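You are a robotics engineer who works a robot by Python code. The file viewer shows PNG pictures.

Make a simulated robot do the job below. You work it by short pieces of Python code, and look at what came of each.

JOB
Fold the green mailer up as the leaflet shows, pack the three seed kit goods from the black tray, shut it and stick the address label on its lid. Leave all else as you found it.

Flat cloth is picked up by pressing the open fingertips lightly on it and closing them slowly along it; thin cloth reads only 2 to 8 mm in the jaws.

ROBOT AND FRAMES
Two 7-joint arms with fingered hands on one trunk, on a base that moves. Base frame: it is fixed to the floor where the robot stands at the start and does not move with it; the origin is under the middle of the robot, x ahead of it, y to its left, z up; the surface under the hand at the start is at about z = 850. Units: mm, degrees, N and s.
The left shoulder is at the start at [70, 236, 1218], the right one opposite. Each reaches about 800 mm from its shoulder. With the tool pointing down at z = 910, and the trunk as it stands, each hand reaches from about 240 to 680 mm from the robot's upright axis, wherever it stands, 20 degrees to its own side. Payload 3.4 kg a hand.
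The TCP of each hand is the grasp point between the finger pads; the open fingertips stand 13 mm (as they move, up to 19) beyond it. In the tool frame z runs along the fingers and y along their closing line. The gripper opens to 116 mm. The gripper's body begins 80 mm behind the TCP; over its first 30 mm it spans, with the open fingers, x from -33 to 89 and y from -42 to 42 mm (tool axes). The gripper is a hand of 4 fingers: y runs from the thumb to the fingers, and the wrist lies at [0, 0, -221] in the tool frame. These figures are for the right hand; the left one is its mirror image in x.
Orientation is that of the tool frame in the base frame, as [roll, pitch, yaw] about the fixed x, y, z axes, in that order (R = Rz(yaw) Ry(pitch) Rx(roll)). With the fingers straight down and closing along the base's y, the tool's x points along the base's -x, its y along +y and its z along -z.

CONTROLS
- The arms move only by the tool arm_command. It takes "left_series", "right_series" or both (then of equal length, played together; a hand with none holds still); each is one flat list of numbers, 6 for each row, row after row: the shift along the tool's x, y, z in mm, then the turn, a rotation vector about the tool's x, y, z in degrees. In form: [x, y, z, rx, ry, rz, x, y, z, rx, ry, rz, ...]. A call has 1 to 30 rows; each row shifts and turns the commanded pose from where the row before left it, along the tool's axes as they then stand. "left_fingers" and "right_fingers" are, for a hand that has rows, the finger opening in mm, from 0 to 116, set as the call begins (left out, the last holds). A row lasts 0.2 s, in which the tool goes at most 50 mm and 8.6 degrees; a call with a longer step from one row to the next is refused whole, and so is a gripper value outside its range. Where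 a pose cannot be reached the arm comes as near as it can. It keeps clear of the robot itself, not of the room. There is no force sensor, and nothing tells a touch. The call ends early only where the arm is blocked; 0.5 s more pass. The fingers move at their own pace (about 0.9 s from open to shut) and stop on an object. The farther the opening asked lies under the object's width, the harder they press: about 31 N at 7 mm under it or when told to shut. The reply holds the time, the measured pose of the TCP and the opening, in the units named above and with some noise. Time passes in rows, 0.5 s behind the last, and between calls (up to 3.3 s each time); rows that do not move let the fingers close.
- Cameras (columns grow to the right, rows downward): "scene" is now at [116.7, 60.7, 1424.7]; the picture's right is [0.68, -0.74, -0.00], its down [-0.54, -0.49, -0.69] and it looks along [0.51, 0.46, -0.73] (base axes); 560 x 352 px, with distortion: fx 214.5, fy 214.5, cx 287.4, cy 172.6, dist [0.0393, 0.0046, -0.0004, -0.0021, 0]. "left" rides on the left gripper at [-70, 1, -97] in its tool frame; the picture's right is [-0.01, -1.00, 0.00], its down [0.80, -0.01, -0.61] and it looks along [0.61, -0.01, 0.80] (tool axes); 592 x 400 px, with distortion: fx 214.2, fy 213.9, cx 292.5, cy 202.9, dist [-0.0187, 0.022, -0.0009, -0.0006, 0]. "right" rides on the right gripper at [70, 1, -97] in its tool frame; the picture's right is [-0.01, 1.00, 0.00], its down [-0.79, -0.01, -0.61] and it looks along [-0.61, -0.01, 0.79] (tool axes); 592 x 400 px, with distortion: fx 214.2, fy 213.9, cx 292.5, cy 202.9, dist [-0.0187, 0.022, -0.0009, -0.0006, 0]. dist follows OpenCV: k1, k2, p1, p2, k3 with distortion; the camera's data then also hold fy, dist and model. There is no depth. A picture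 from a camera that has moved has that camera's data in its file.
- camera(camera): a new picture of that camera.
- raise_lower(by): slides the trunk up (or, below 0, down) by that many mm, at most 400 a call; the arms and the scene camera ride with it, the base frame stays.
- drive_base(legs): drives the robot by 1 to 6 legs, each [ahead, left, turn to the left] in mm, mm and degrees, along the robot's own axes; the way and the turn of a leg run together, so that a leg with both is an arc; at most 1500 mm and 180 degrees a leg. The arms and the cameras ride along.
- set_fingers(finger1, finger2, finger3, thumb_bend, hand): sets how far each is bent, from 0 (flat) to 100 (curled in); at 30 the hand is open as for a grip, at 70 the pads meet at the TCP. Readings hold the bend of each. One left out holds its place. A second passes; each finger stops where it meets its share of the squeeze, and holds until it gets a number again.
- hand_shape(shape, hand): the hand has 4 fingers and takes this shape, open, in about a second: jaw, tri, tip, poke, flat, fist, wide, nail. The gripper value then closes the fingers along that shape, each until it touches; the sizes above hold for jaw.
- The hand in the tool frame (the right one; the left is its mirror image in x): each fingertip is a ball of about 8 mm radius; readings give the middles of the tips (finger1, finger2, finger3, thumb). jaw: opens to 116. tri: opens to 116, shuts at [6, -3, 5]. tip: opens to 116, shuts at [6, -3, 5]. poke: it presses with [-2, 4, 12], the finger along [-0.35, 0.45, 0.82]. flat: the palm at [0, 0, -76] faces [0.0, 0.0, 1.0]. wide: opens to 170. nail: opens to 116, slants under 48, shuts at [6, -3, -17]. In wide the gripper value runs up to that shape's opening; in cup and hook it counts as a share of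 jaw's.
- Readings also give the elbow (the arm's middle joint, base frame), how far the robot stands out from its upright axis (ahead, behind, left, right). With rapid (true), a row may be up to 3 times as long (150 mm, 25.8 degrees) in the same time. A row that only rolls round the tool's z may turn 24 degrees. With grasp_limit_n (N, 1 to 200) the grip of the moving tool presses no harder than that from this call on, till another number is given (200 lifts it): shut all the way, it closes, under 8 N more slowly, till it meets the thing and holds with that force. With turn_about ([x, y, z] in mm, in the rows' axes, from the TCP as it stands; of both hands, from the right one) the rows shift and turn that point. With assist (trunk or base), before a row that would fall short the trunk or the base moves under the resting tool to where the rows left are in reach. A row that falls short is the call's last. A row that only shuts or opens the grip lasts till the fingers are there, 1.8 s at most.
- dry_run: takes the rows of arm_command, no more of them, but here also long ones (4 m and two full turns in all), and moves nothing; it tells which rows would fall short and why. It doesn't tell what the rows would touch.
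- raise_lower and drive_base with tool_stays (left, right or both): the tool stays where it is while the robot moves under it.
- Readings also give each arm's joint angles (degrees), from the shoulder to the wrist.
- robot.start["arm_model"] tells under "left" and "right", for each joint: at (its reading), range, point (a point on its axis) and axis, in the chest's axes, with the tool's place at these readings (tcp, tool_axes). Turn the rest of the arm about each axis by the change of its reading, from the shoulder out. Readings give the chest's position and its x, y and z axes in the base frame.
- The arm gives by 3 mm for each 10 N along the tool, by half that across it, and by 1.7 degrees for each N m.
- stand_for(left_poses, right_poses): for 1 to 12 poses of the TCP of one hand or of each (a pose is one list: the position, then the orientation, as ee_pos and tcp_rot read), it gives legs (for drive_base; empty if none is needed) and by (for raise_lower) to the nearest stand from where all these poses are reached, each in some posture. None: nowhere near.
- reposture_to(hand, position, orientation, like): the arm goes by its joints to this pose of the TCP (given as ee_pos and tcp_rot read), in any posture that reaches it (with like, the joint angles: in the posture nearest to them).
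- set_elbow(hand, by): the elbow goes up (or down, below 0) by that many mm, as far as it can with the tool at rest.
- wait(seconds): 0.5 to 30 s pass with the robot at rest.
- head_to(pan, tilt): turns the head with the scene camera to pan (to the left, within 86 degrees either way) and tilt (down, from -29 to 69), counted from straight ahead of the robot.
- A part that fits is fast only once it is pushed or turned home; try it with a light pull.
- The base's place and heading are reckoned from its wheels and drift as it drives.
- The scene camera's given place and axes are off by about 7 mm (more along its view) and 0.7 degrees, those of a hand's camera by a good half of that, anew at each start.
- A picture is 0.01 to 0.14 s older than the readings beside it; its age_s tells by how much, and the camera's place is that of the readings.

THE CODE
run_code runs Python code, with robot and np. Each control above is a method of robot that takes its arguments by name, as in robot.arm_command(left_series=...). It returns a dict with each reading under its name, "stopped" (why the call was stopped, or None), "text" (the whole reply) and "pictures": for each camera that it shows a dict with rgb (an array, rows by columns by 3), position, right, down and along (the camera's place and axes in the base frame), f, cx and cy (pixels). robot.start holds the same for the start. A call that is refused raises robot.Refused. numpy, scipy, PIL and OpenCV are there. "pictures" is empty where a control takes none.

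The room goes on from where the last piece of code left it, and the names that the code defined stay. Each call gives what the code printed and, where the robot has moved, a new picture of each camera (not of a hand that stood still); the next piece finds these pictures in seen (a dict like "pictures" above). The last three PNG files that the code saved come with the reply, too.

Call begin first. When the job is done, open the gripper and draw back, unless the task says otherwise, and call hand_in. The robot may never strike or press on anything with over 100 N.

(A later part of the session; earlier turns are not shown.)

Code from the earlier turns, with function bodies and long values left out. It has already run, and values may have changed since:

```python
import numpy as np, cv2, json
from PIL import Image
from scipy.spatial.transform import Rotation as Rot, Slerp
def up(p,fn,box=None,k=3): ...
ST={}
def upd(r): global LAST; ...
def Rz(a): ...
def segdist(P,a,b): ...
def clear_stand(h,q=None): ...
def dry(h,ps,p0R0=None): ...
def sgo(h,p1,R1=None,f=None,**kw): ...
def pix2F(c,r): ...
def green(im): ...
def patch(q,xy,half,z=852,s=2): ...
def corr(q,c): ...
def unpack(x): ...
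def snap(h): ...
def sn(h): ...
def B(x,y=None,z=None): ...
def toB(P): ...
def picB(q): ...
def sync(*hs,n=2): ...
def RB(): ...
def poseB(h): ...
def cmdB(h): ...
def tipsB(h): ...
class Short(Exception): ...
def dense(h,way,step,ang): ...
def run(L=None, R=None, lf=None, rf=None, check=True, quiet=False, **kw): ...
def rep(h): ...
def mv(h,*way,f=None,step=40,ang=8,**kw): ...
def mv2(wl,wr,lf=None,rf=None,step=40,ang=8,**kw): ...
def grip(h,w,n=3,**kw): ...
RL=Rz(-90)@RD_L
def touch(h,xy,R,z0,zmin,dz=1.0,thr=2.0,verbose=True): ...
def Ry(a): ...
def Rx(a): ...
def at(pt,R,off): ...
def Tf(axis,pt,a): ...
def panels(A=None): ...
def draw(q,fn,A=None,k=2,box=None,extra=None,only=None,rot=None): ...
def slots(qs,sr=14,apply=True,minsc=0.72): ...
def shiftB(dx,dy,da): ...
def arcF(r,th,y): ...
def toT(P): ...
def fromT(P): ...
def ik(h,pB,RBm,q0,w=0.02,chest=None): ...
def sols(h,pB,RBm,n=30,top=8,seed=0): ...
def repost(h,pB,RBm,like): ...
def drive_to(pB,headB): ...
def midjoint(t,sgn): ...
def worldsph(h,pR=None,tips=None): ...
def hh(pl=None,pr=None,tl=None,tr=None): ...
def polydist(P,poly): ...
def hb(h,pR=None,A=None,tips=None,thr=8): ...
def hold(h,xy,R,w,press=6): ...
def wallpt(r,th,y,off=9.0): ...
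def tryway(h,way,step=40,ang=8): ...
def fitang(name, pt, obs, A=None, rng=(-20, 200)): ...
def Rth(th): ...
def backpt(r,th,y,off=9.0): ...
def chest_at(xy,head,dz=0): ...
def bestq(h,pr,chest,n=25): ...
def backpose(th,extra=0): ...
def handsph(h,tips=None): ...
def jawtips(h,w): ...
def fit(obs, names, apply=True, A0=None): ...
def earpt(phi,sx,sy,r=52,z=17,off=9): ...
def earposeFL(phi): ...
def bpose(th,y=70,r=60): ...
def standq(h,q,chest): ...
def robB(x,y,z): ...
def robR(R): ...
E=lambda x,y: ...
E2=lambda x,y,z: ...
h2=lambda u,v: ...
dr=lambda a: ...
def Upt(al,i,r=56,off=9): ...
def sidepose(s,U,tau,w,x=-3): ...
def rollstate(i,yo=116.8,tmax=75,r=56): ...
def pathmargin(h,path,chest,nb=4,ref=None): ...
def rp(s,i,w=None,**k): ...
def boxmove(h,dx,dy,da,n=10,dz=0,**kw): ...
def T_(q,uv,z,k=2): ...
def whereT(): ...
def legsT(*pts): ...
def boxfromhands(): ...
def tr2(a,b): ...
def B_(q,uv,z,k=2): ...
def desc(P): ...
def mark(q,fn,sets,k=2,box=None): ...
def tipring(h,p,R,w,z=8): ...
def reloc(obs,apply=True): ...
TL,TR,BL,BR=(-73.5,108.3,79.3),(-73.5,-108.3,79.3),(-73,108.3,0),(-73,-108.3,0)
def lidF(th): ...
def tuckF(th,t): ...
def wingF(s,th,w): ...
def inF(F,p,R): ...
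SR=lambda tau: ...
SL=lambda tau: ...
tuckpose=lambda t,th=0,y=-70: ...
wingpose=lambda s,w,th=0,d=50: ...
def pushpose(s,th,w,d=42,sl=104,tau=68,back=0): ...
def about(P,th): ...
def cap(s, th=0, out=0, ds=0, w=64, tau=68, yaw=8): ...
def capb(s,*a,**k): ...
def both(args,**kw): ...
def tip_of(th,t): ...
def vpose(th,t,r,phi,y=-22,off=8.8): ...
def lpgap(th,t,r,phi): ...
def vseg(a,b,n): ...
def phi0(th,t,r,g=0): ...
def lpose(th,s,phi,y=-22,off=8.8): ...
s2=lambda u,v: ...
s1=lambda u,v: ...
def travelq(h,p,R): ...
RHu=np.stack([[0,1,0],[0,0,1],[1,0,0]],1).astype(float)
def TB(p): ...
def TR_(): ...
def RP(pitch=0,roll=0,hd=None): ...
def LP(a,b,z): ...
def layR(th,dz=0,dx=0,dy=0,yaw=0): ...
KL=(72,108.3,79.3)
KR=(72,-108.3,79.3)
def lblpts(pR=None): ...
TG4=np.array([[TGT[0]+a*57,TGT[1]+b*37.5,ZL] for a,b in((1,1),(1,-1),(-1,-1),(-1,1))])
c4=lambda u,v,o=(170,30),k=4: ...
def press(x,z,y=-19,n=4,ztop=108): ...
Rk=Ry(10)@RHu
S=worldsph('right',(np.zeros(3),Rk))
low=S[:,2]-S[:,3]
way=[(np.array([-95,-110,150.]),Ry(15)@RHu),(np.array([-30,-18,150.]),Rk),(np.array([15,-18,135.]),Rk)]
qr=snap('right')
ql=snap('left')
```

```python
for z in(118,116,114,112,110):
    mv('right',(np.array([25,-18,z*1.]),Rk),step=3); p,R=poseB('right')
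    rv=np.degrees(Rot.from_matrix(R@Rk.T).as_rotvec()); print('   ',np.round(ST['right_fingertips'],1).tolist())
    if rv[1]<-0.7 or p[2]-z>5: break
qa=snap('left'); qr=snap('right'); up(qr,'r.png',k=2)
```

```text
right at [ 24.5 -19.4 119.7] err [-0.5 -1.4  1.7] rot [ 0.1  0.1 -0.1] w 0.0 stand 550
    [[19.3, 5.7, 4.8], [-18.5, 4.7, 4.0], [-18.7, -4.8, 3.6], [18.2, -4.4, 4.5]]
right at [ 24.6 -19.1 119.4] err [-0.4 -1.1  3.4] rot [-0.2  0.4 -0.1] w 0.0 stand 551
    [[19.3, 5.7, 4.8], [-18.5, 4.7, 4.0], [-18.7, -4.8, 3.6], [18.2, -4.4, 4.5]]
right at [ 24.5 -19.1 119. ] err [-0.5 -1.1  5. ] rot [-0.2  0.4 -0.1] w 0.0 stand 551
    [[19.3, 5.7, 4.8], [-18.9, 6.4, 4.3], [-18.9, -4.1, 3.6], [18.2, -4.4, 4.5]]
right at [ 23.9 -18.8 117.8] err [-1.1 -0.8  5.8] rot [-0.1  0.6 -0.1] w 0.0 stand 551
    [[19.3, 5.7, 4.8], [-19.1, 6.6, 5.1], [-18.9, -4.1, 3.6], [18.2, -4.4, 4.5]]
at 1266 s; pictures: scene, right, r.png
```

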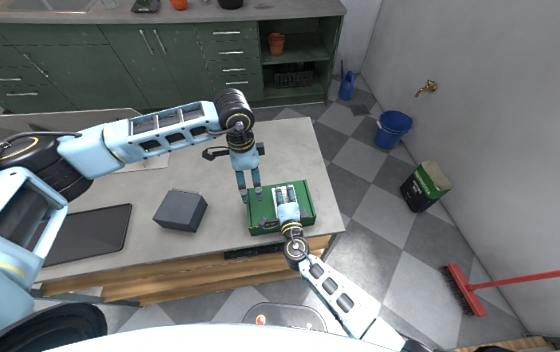

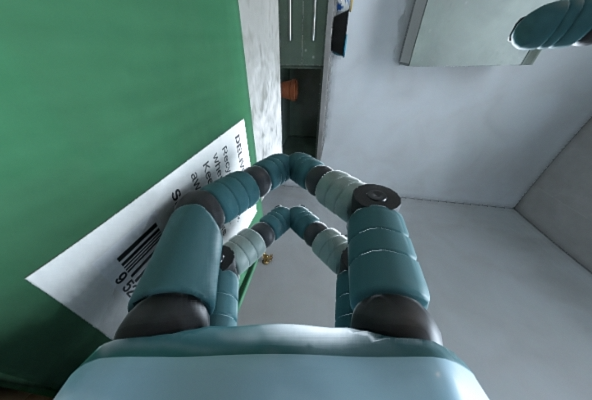

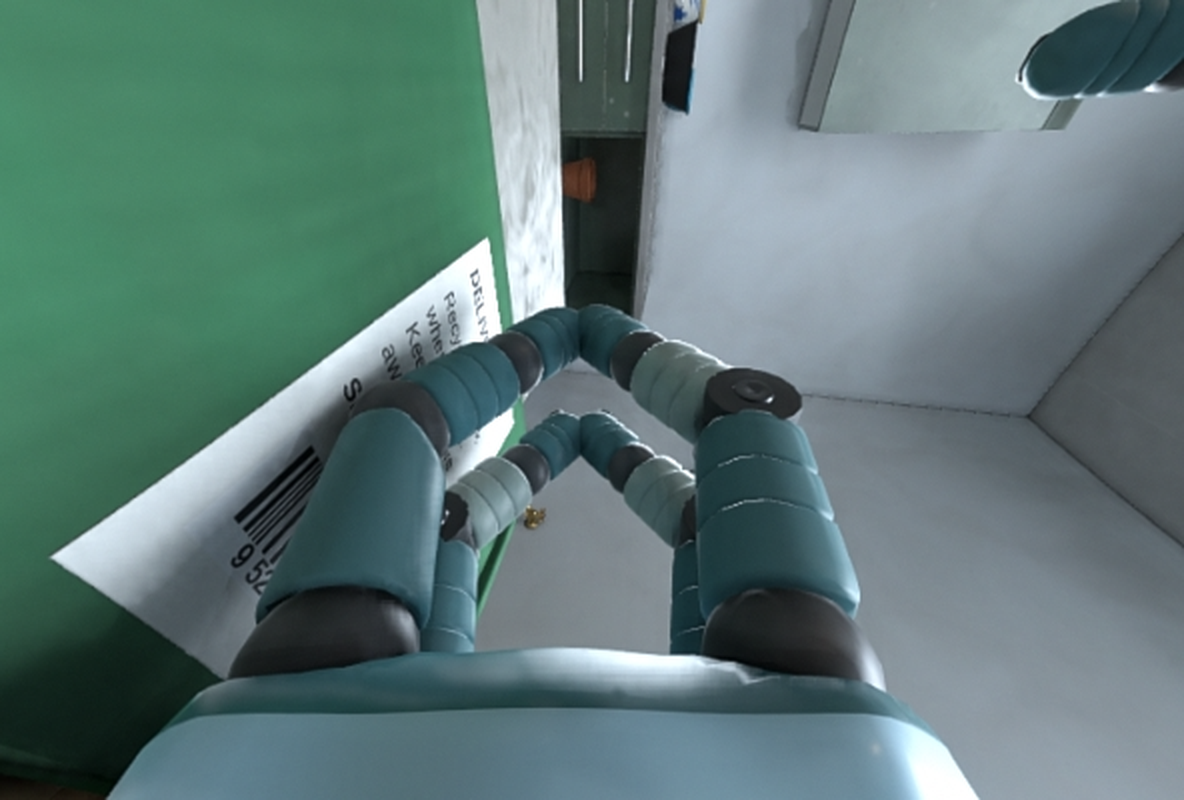

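```python
mv('right',(np.array([25,-18,116.]),Rk),step=2)
qa=snap('left')
mv('right',(np.array([33,-18,116.]),Rk),step=2)
qb=snap('left')
Image.fromarray(np.hstack([np.array(Image.fromarray(q['rgb']).crop((190,60,370,250)).resize((720,760),Image.LANCZOS)) for q in (qa,qb)])).save('l.png')
```

```text
right at [ 24.  -18.8 118. ] err [-1.  -0.8  2. ] rot [ 0.   0.6 -0.1] w 0.0 stand 550
right at [ 30.3 -18.9 118.7] err [-2.7 -0.9  2.7] rot [-0.1  0.4 -0.3] w 0.0 stand 546
at 1268 s; pictures: scene, right, l.png
```

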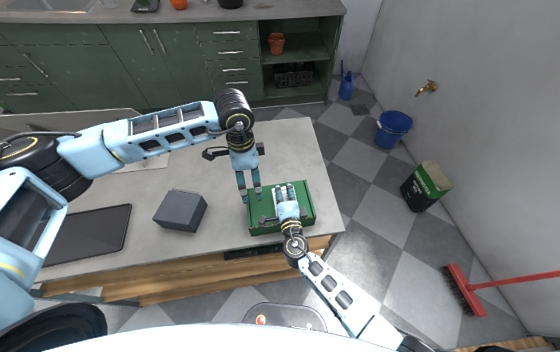

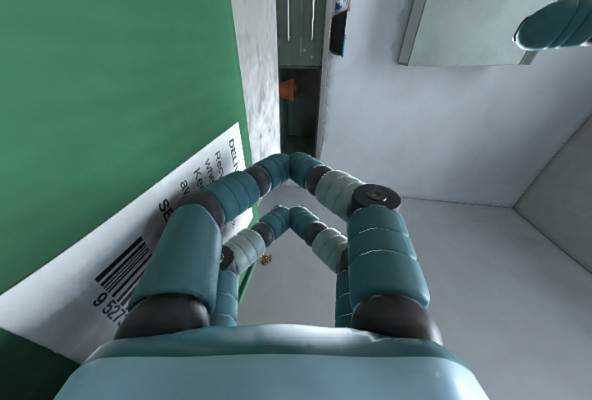

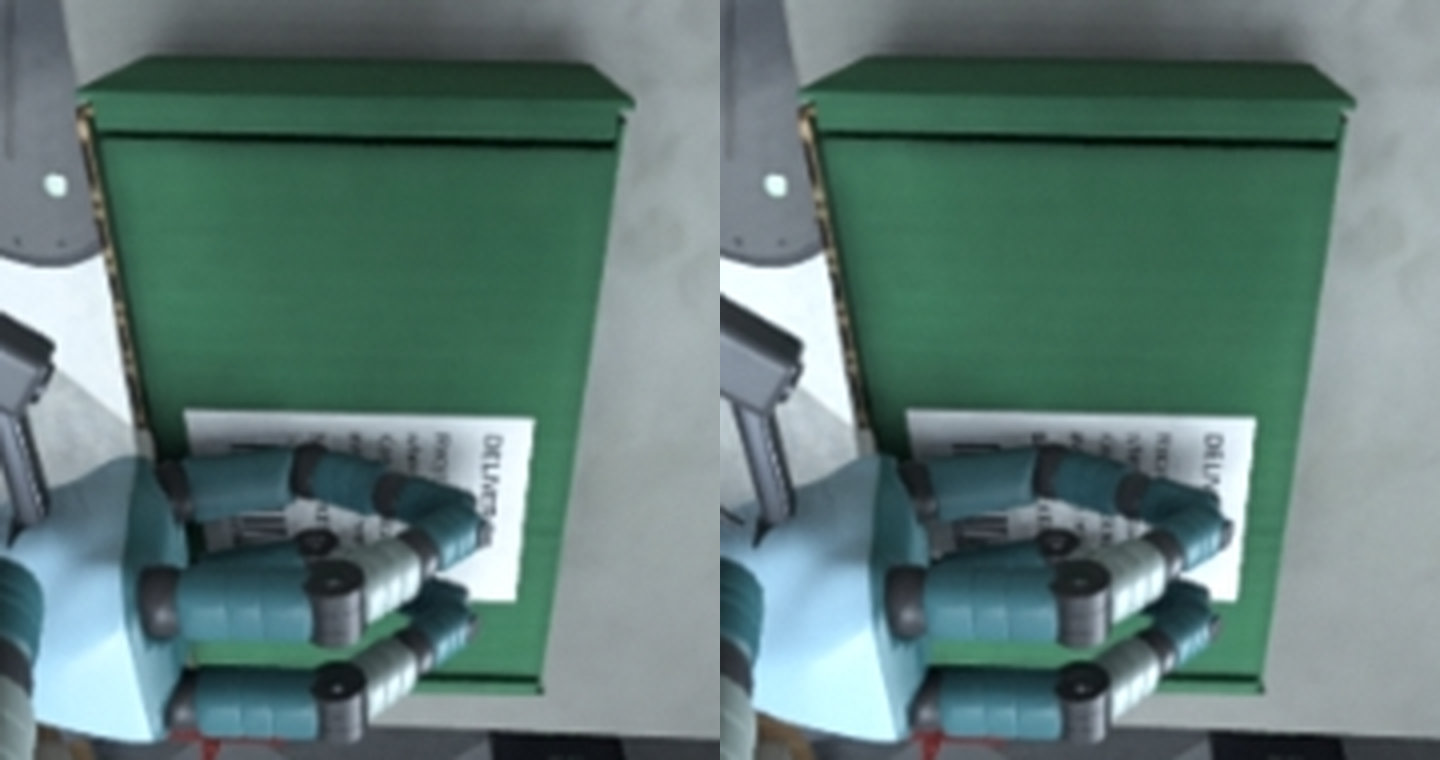

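```python
mv('right',(np.array([31,-18,140.]),Rk),step=6)
Rp=Ry(22)@RHu
way=[(np.array([-70,-10,150.]),Ry(16)@RHu),(np.array([-112,0,125.]),Rp),(np.array([-112,0,52.]),Rp),(np.array([-92,0,52.]),Rp),(np.array([-35,0,52.]),Rp)]
print(tryway('right',way,25,4)); 
for w in way: print(hh(None,w),hb('right',w,thr=25))
```

```text
right at [ 29.7 -19.1 142.7] err [-1.3 -1.1  2.7] rot [ 0.1  0.1 -0.1] w 0.0 stand 540
every row is in reach
(54, 1, 20) 
(87, 1, 20) 
(140, 1, 20) F:24(0) table:22(22)
(131, 1, 20) F:4(0)/8(20) lid:15(21) tuck:6(0)/11(20) table:22(22)
(112, 1, 30) base:21(22) F:-8(22) lid:-9(21) tuck:-9(23) table:22(22)
at 1270 s; pictures: scene, right
```

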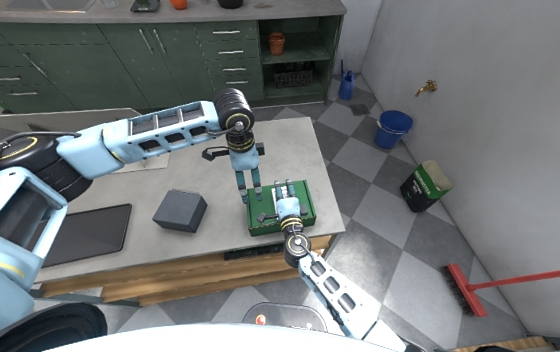

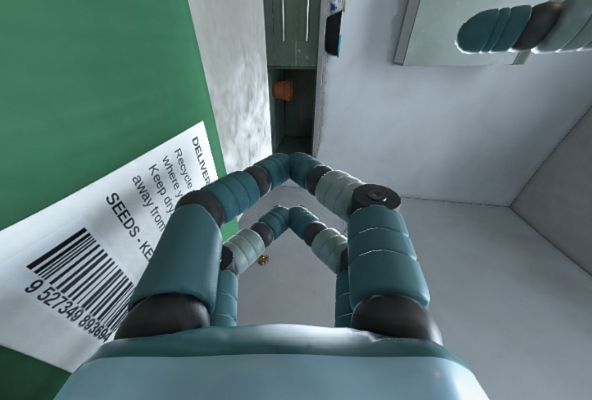

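```python
mv('right',*way[:3],step=20,ang=4)
mv('right',way[3],step=6)
mv('right',(np.array([-38,0,52.]),Rp),step=4)
qr=snap('right'); up(qr,'r.png',k=2)
mv('right',(np.array([-85,0,60.]),Rp),(np.array([-100,-15,125.]),Rp),step=12)
mv('left',(np.array([52,45,215.]),RL),step=20)
ql=snap('left'); up(ql,'l.png',k=4,box=(170,20,420,270))
```

```text
right at [-112.3   -1.5   54.7] err [-0.3 -1.5  2.7] rot [-0.1 -0.1  0.2] w 0.0 stand 636
right at [-92.1  -1.3  54.4] err [-0.1 -1.3  2.4] rot [-0.1 -0.1  0.3] w 0.0 stand 622
right at [-38.1  -0.4  53. ] err [-0.1 -0.4  1. ] rot [-0.1 -0.1  0.2] w 0.0 stand 587
right at [-101.6  -15.6  125.9] err [-1.6 -0.6  0.9] rot [-0.1 -0.   0.3] w 0.0 stand 623
left at [ 51.5  45.3 212.6] err [-0.5  0.3 -2.4] rot [-0.   0.4  0.3] w 115.1
at 1281 s; pictures: scene, right, left, r.png, l.png
```

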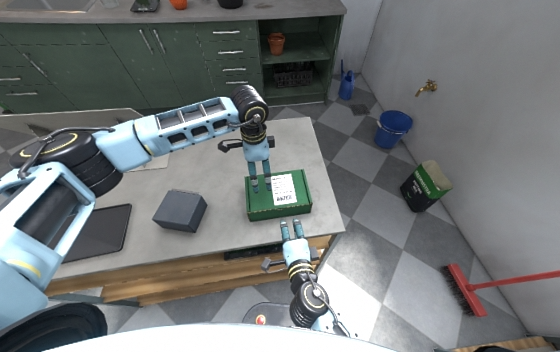

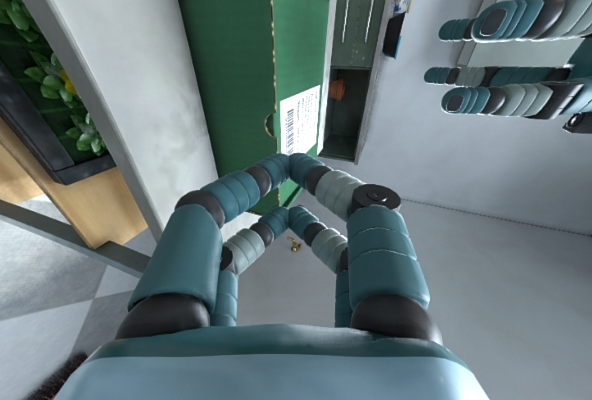

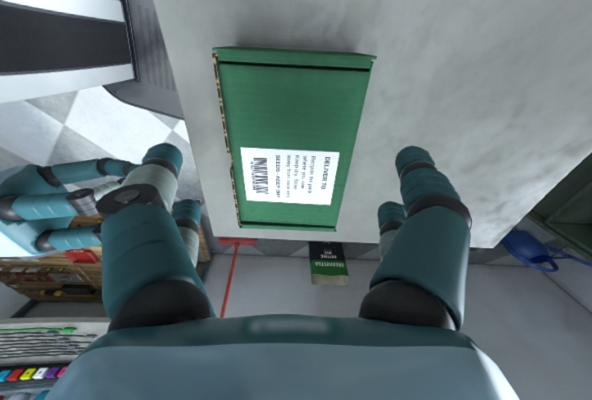

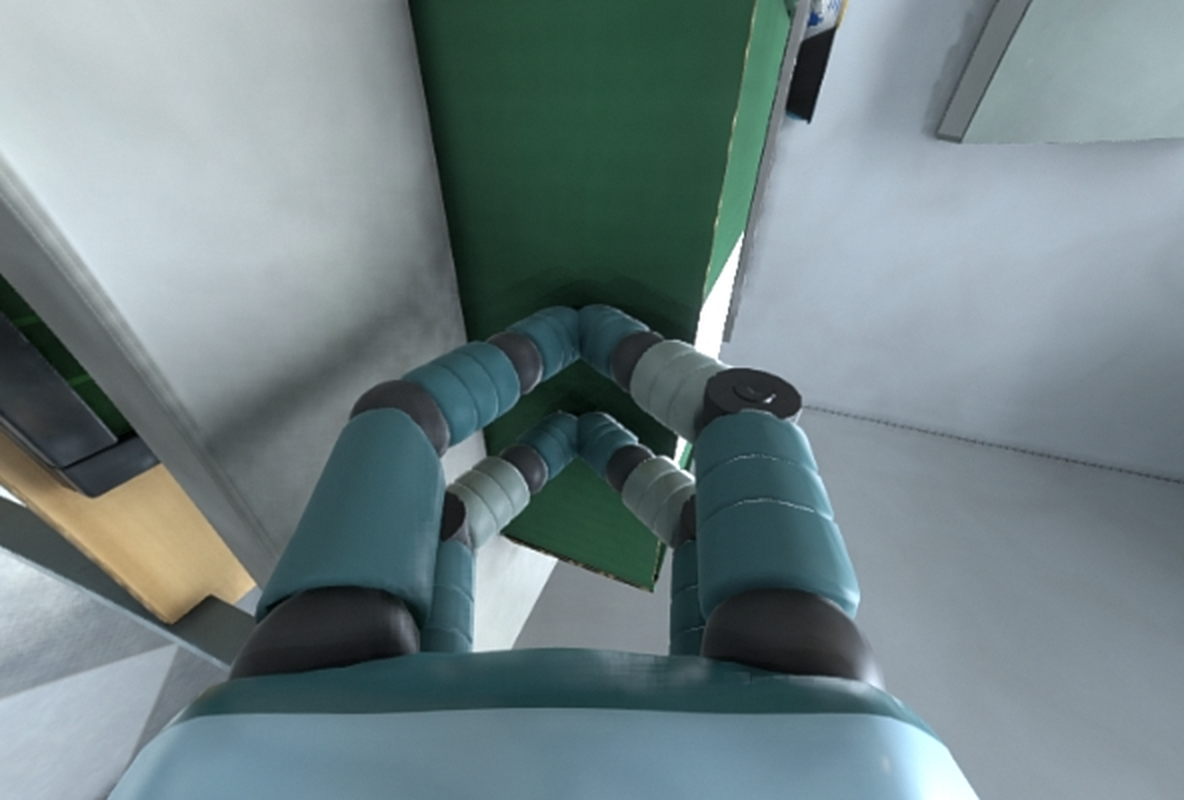

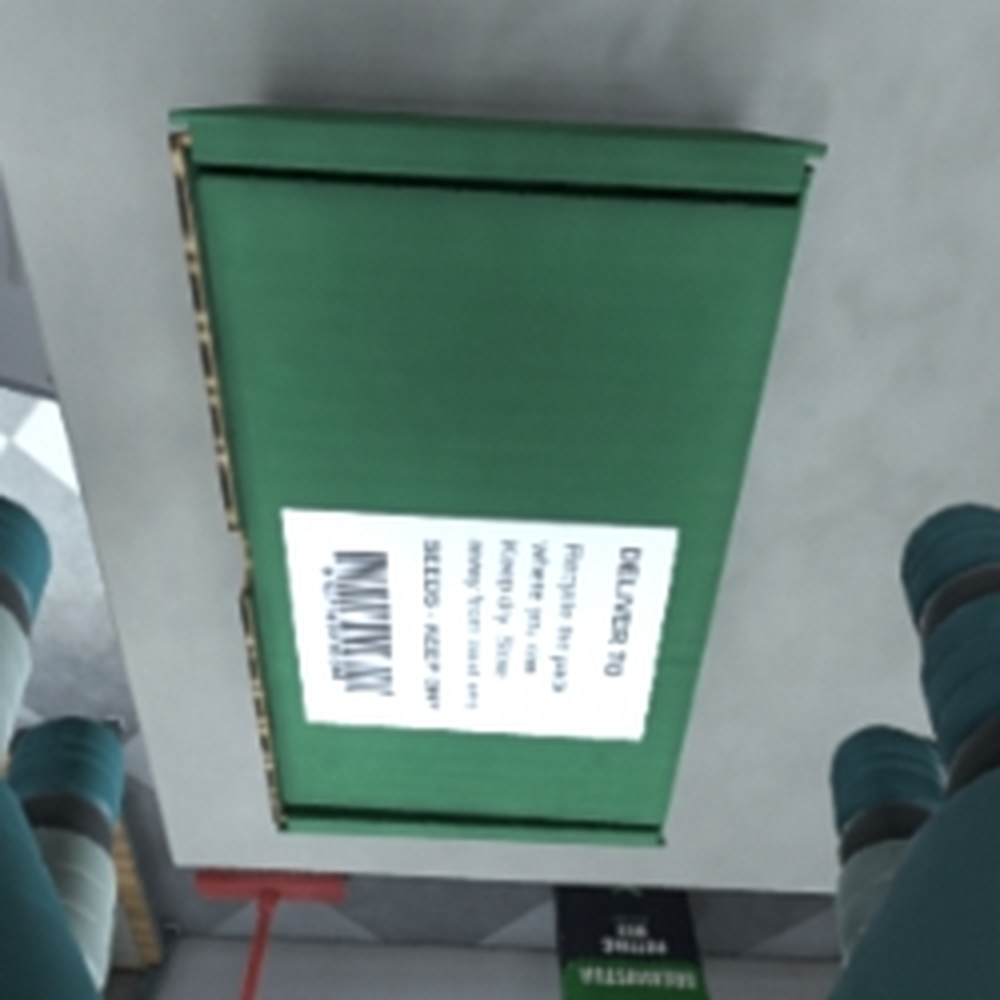

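```python
o=(170,20)
reloc([(ql,TL,c4(168,111,o)),(ql,KL,c4(828,150,o)),(ql,KR,c4(664,847,o)),(ql,TR,c4(277,830,o))])
Pl=np.array([B_(ql,c4(*uv,o),z) for uv,z in [((280,507),77.5),((307,721),77.5),((642,742),79),((680,528),79)]]); print(Pl); desc(Pl)
sync('left','right')
pl,Rl=cmdB('left'); pr,Rr=cmdB('right')
mv2([(pl+[-20,40,40],Rl),(pl+[-110,130,70],Rl)],[(pr+[0,-30,50],Rr),(pr+[10,-190,130],Rz(-10)@Rr)],step=25,ang=4)
grip('right',116,n=5)
upd(robot.wait(seconds=8))
qs=snap('scene'); up(qs,'s.png',k=2); up(qs,'s1.png',box=(230,155,330,235),k=9); ql=snap('left'); up(ql,'l.png',k=2)
print(ST['left_gripper_width'],ST['right_gripper_width'])
```

```text
shift [50.8 -0.5 -1.7] res [-0.4  0.1  0.6 -0.   0.2  0.1 -0.5  0.4]
box {'c': array([911.9,   3.3, 847. ]), 'a': np.float64(-196.73065224091383)}
[[-58.8  18.2  77.5]
 [-57.6 -57.5  77.5]
 [ 55.8 -59.1  79. ]
 [ 54.9  18.3  79. ]]
[ -1.4 -20.   78.2] L 113.6 W 76.6 ang -0.4
left at [-110.9  174.4  283.5] err [-0.4 -1.5  0.9] rot [0. 0. 0.] w 115.1 
right at [-142.1 -209.1  256.2] err [-1.1  0.8 -0.2] rot [ 0.1  0.1 -0.2] w 0.0 stand 745
right at [-141.8 -208.5  254.8] err [-0.7  1.5 -1.7] rot [ 0.1  0.1 -0.3] w 115.7 stand 745
115.1 115.7
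at 1295 s; pictures: scene, right, left, s.png, s1.png, l.png
```

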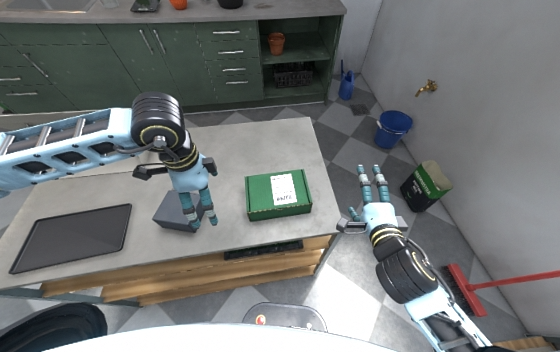

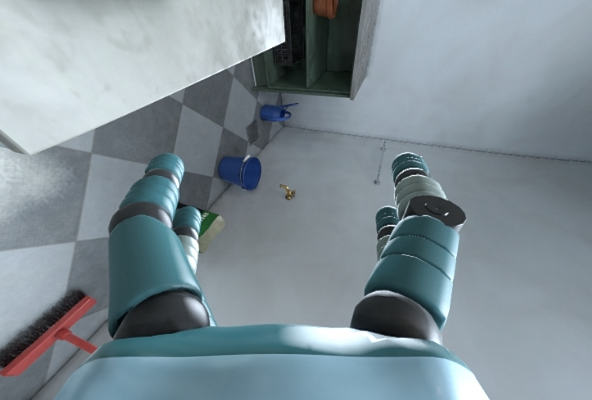

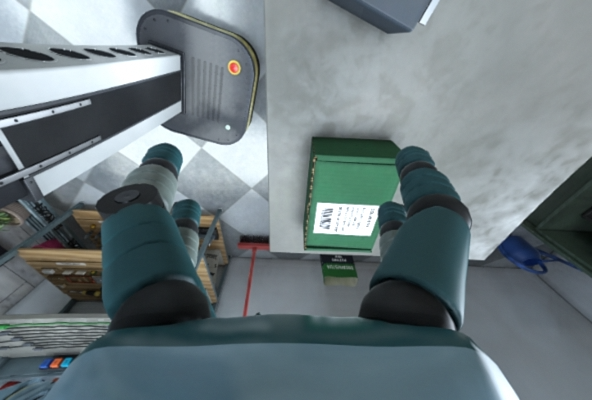

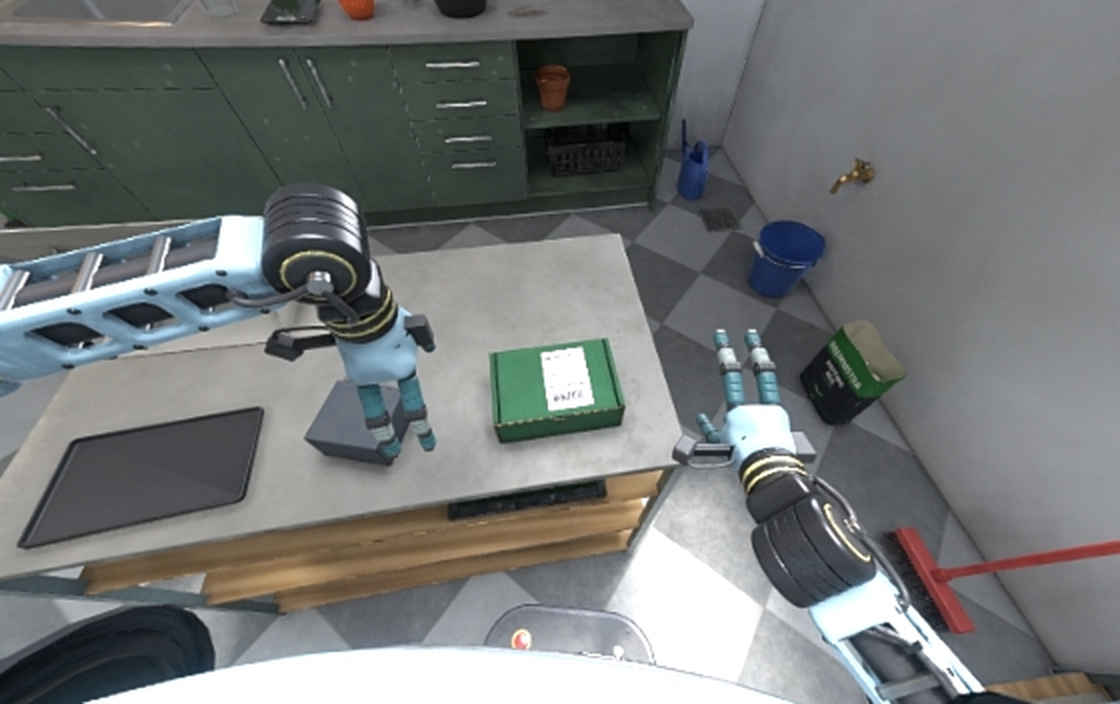

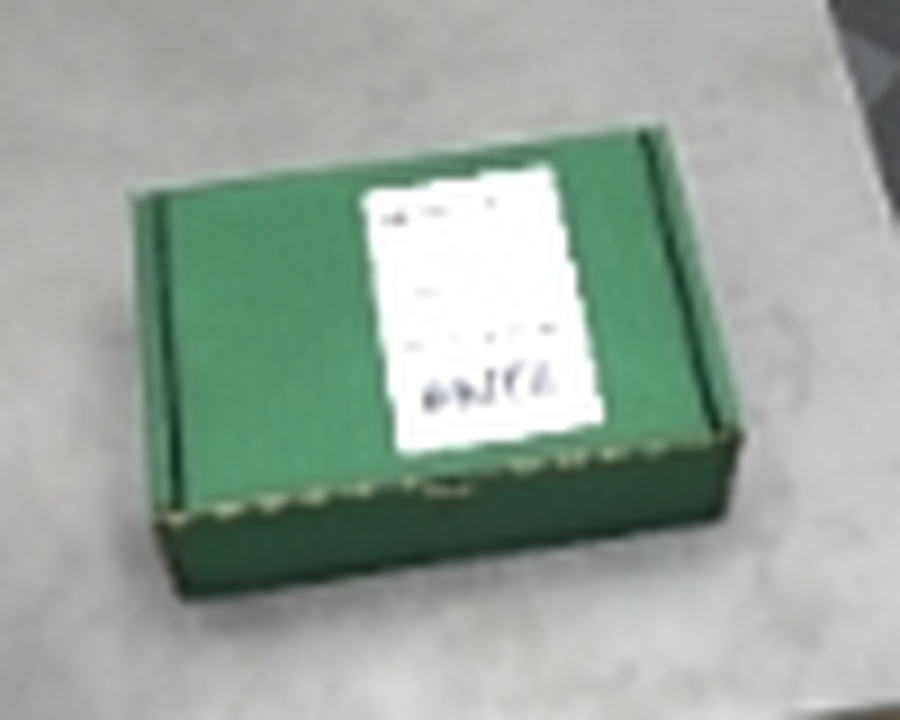

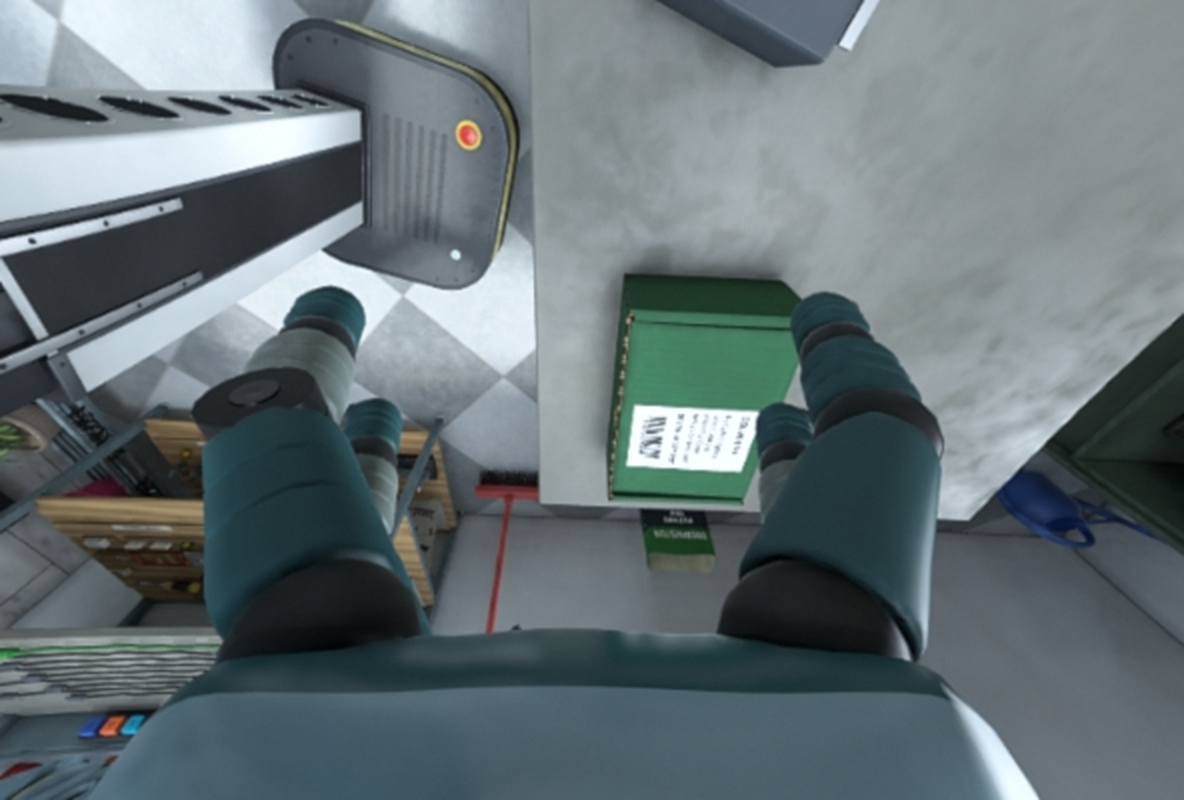

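Request:
hand_in()

```text
Handed in.
```

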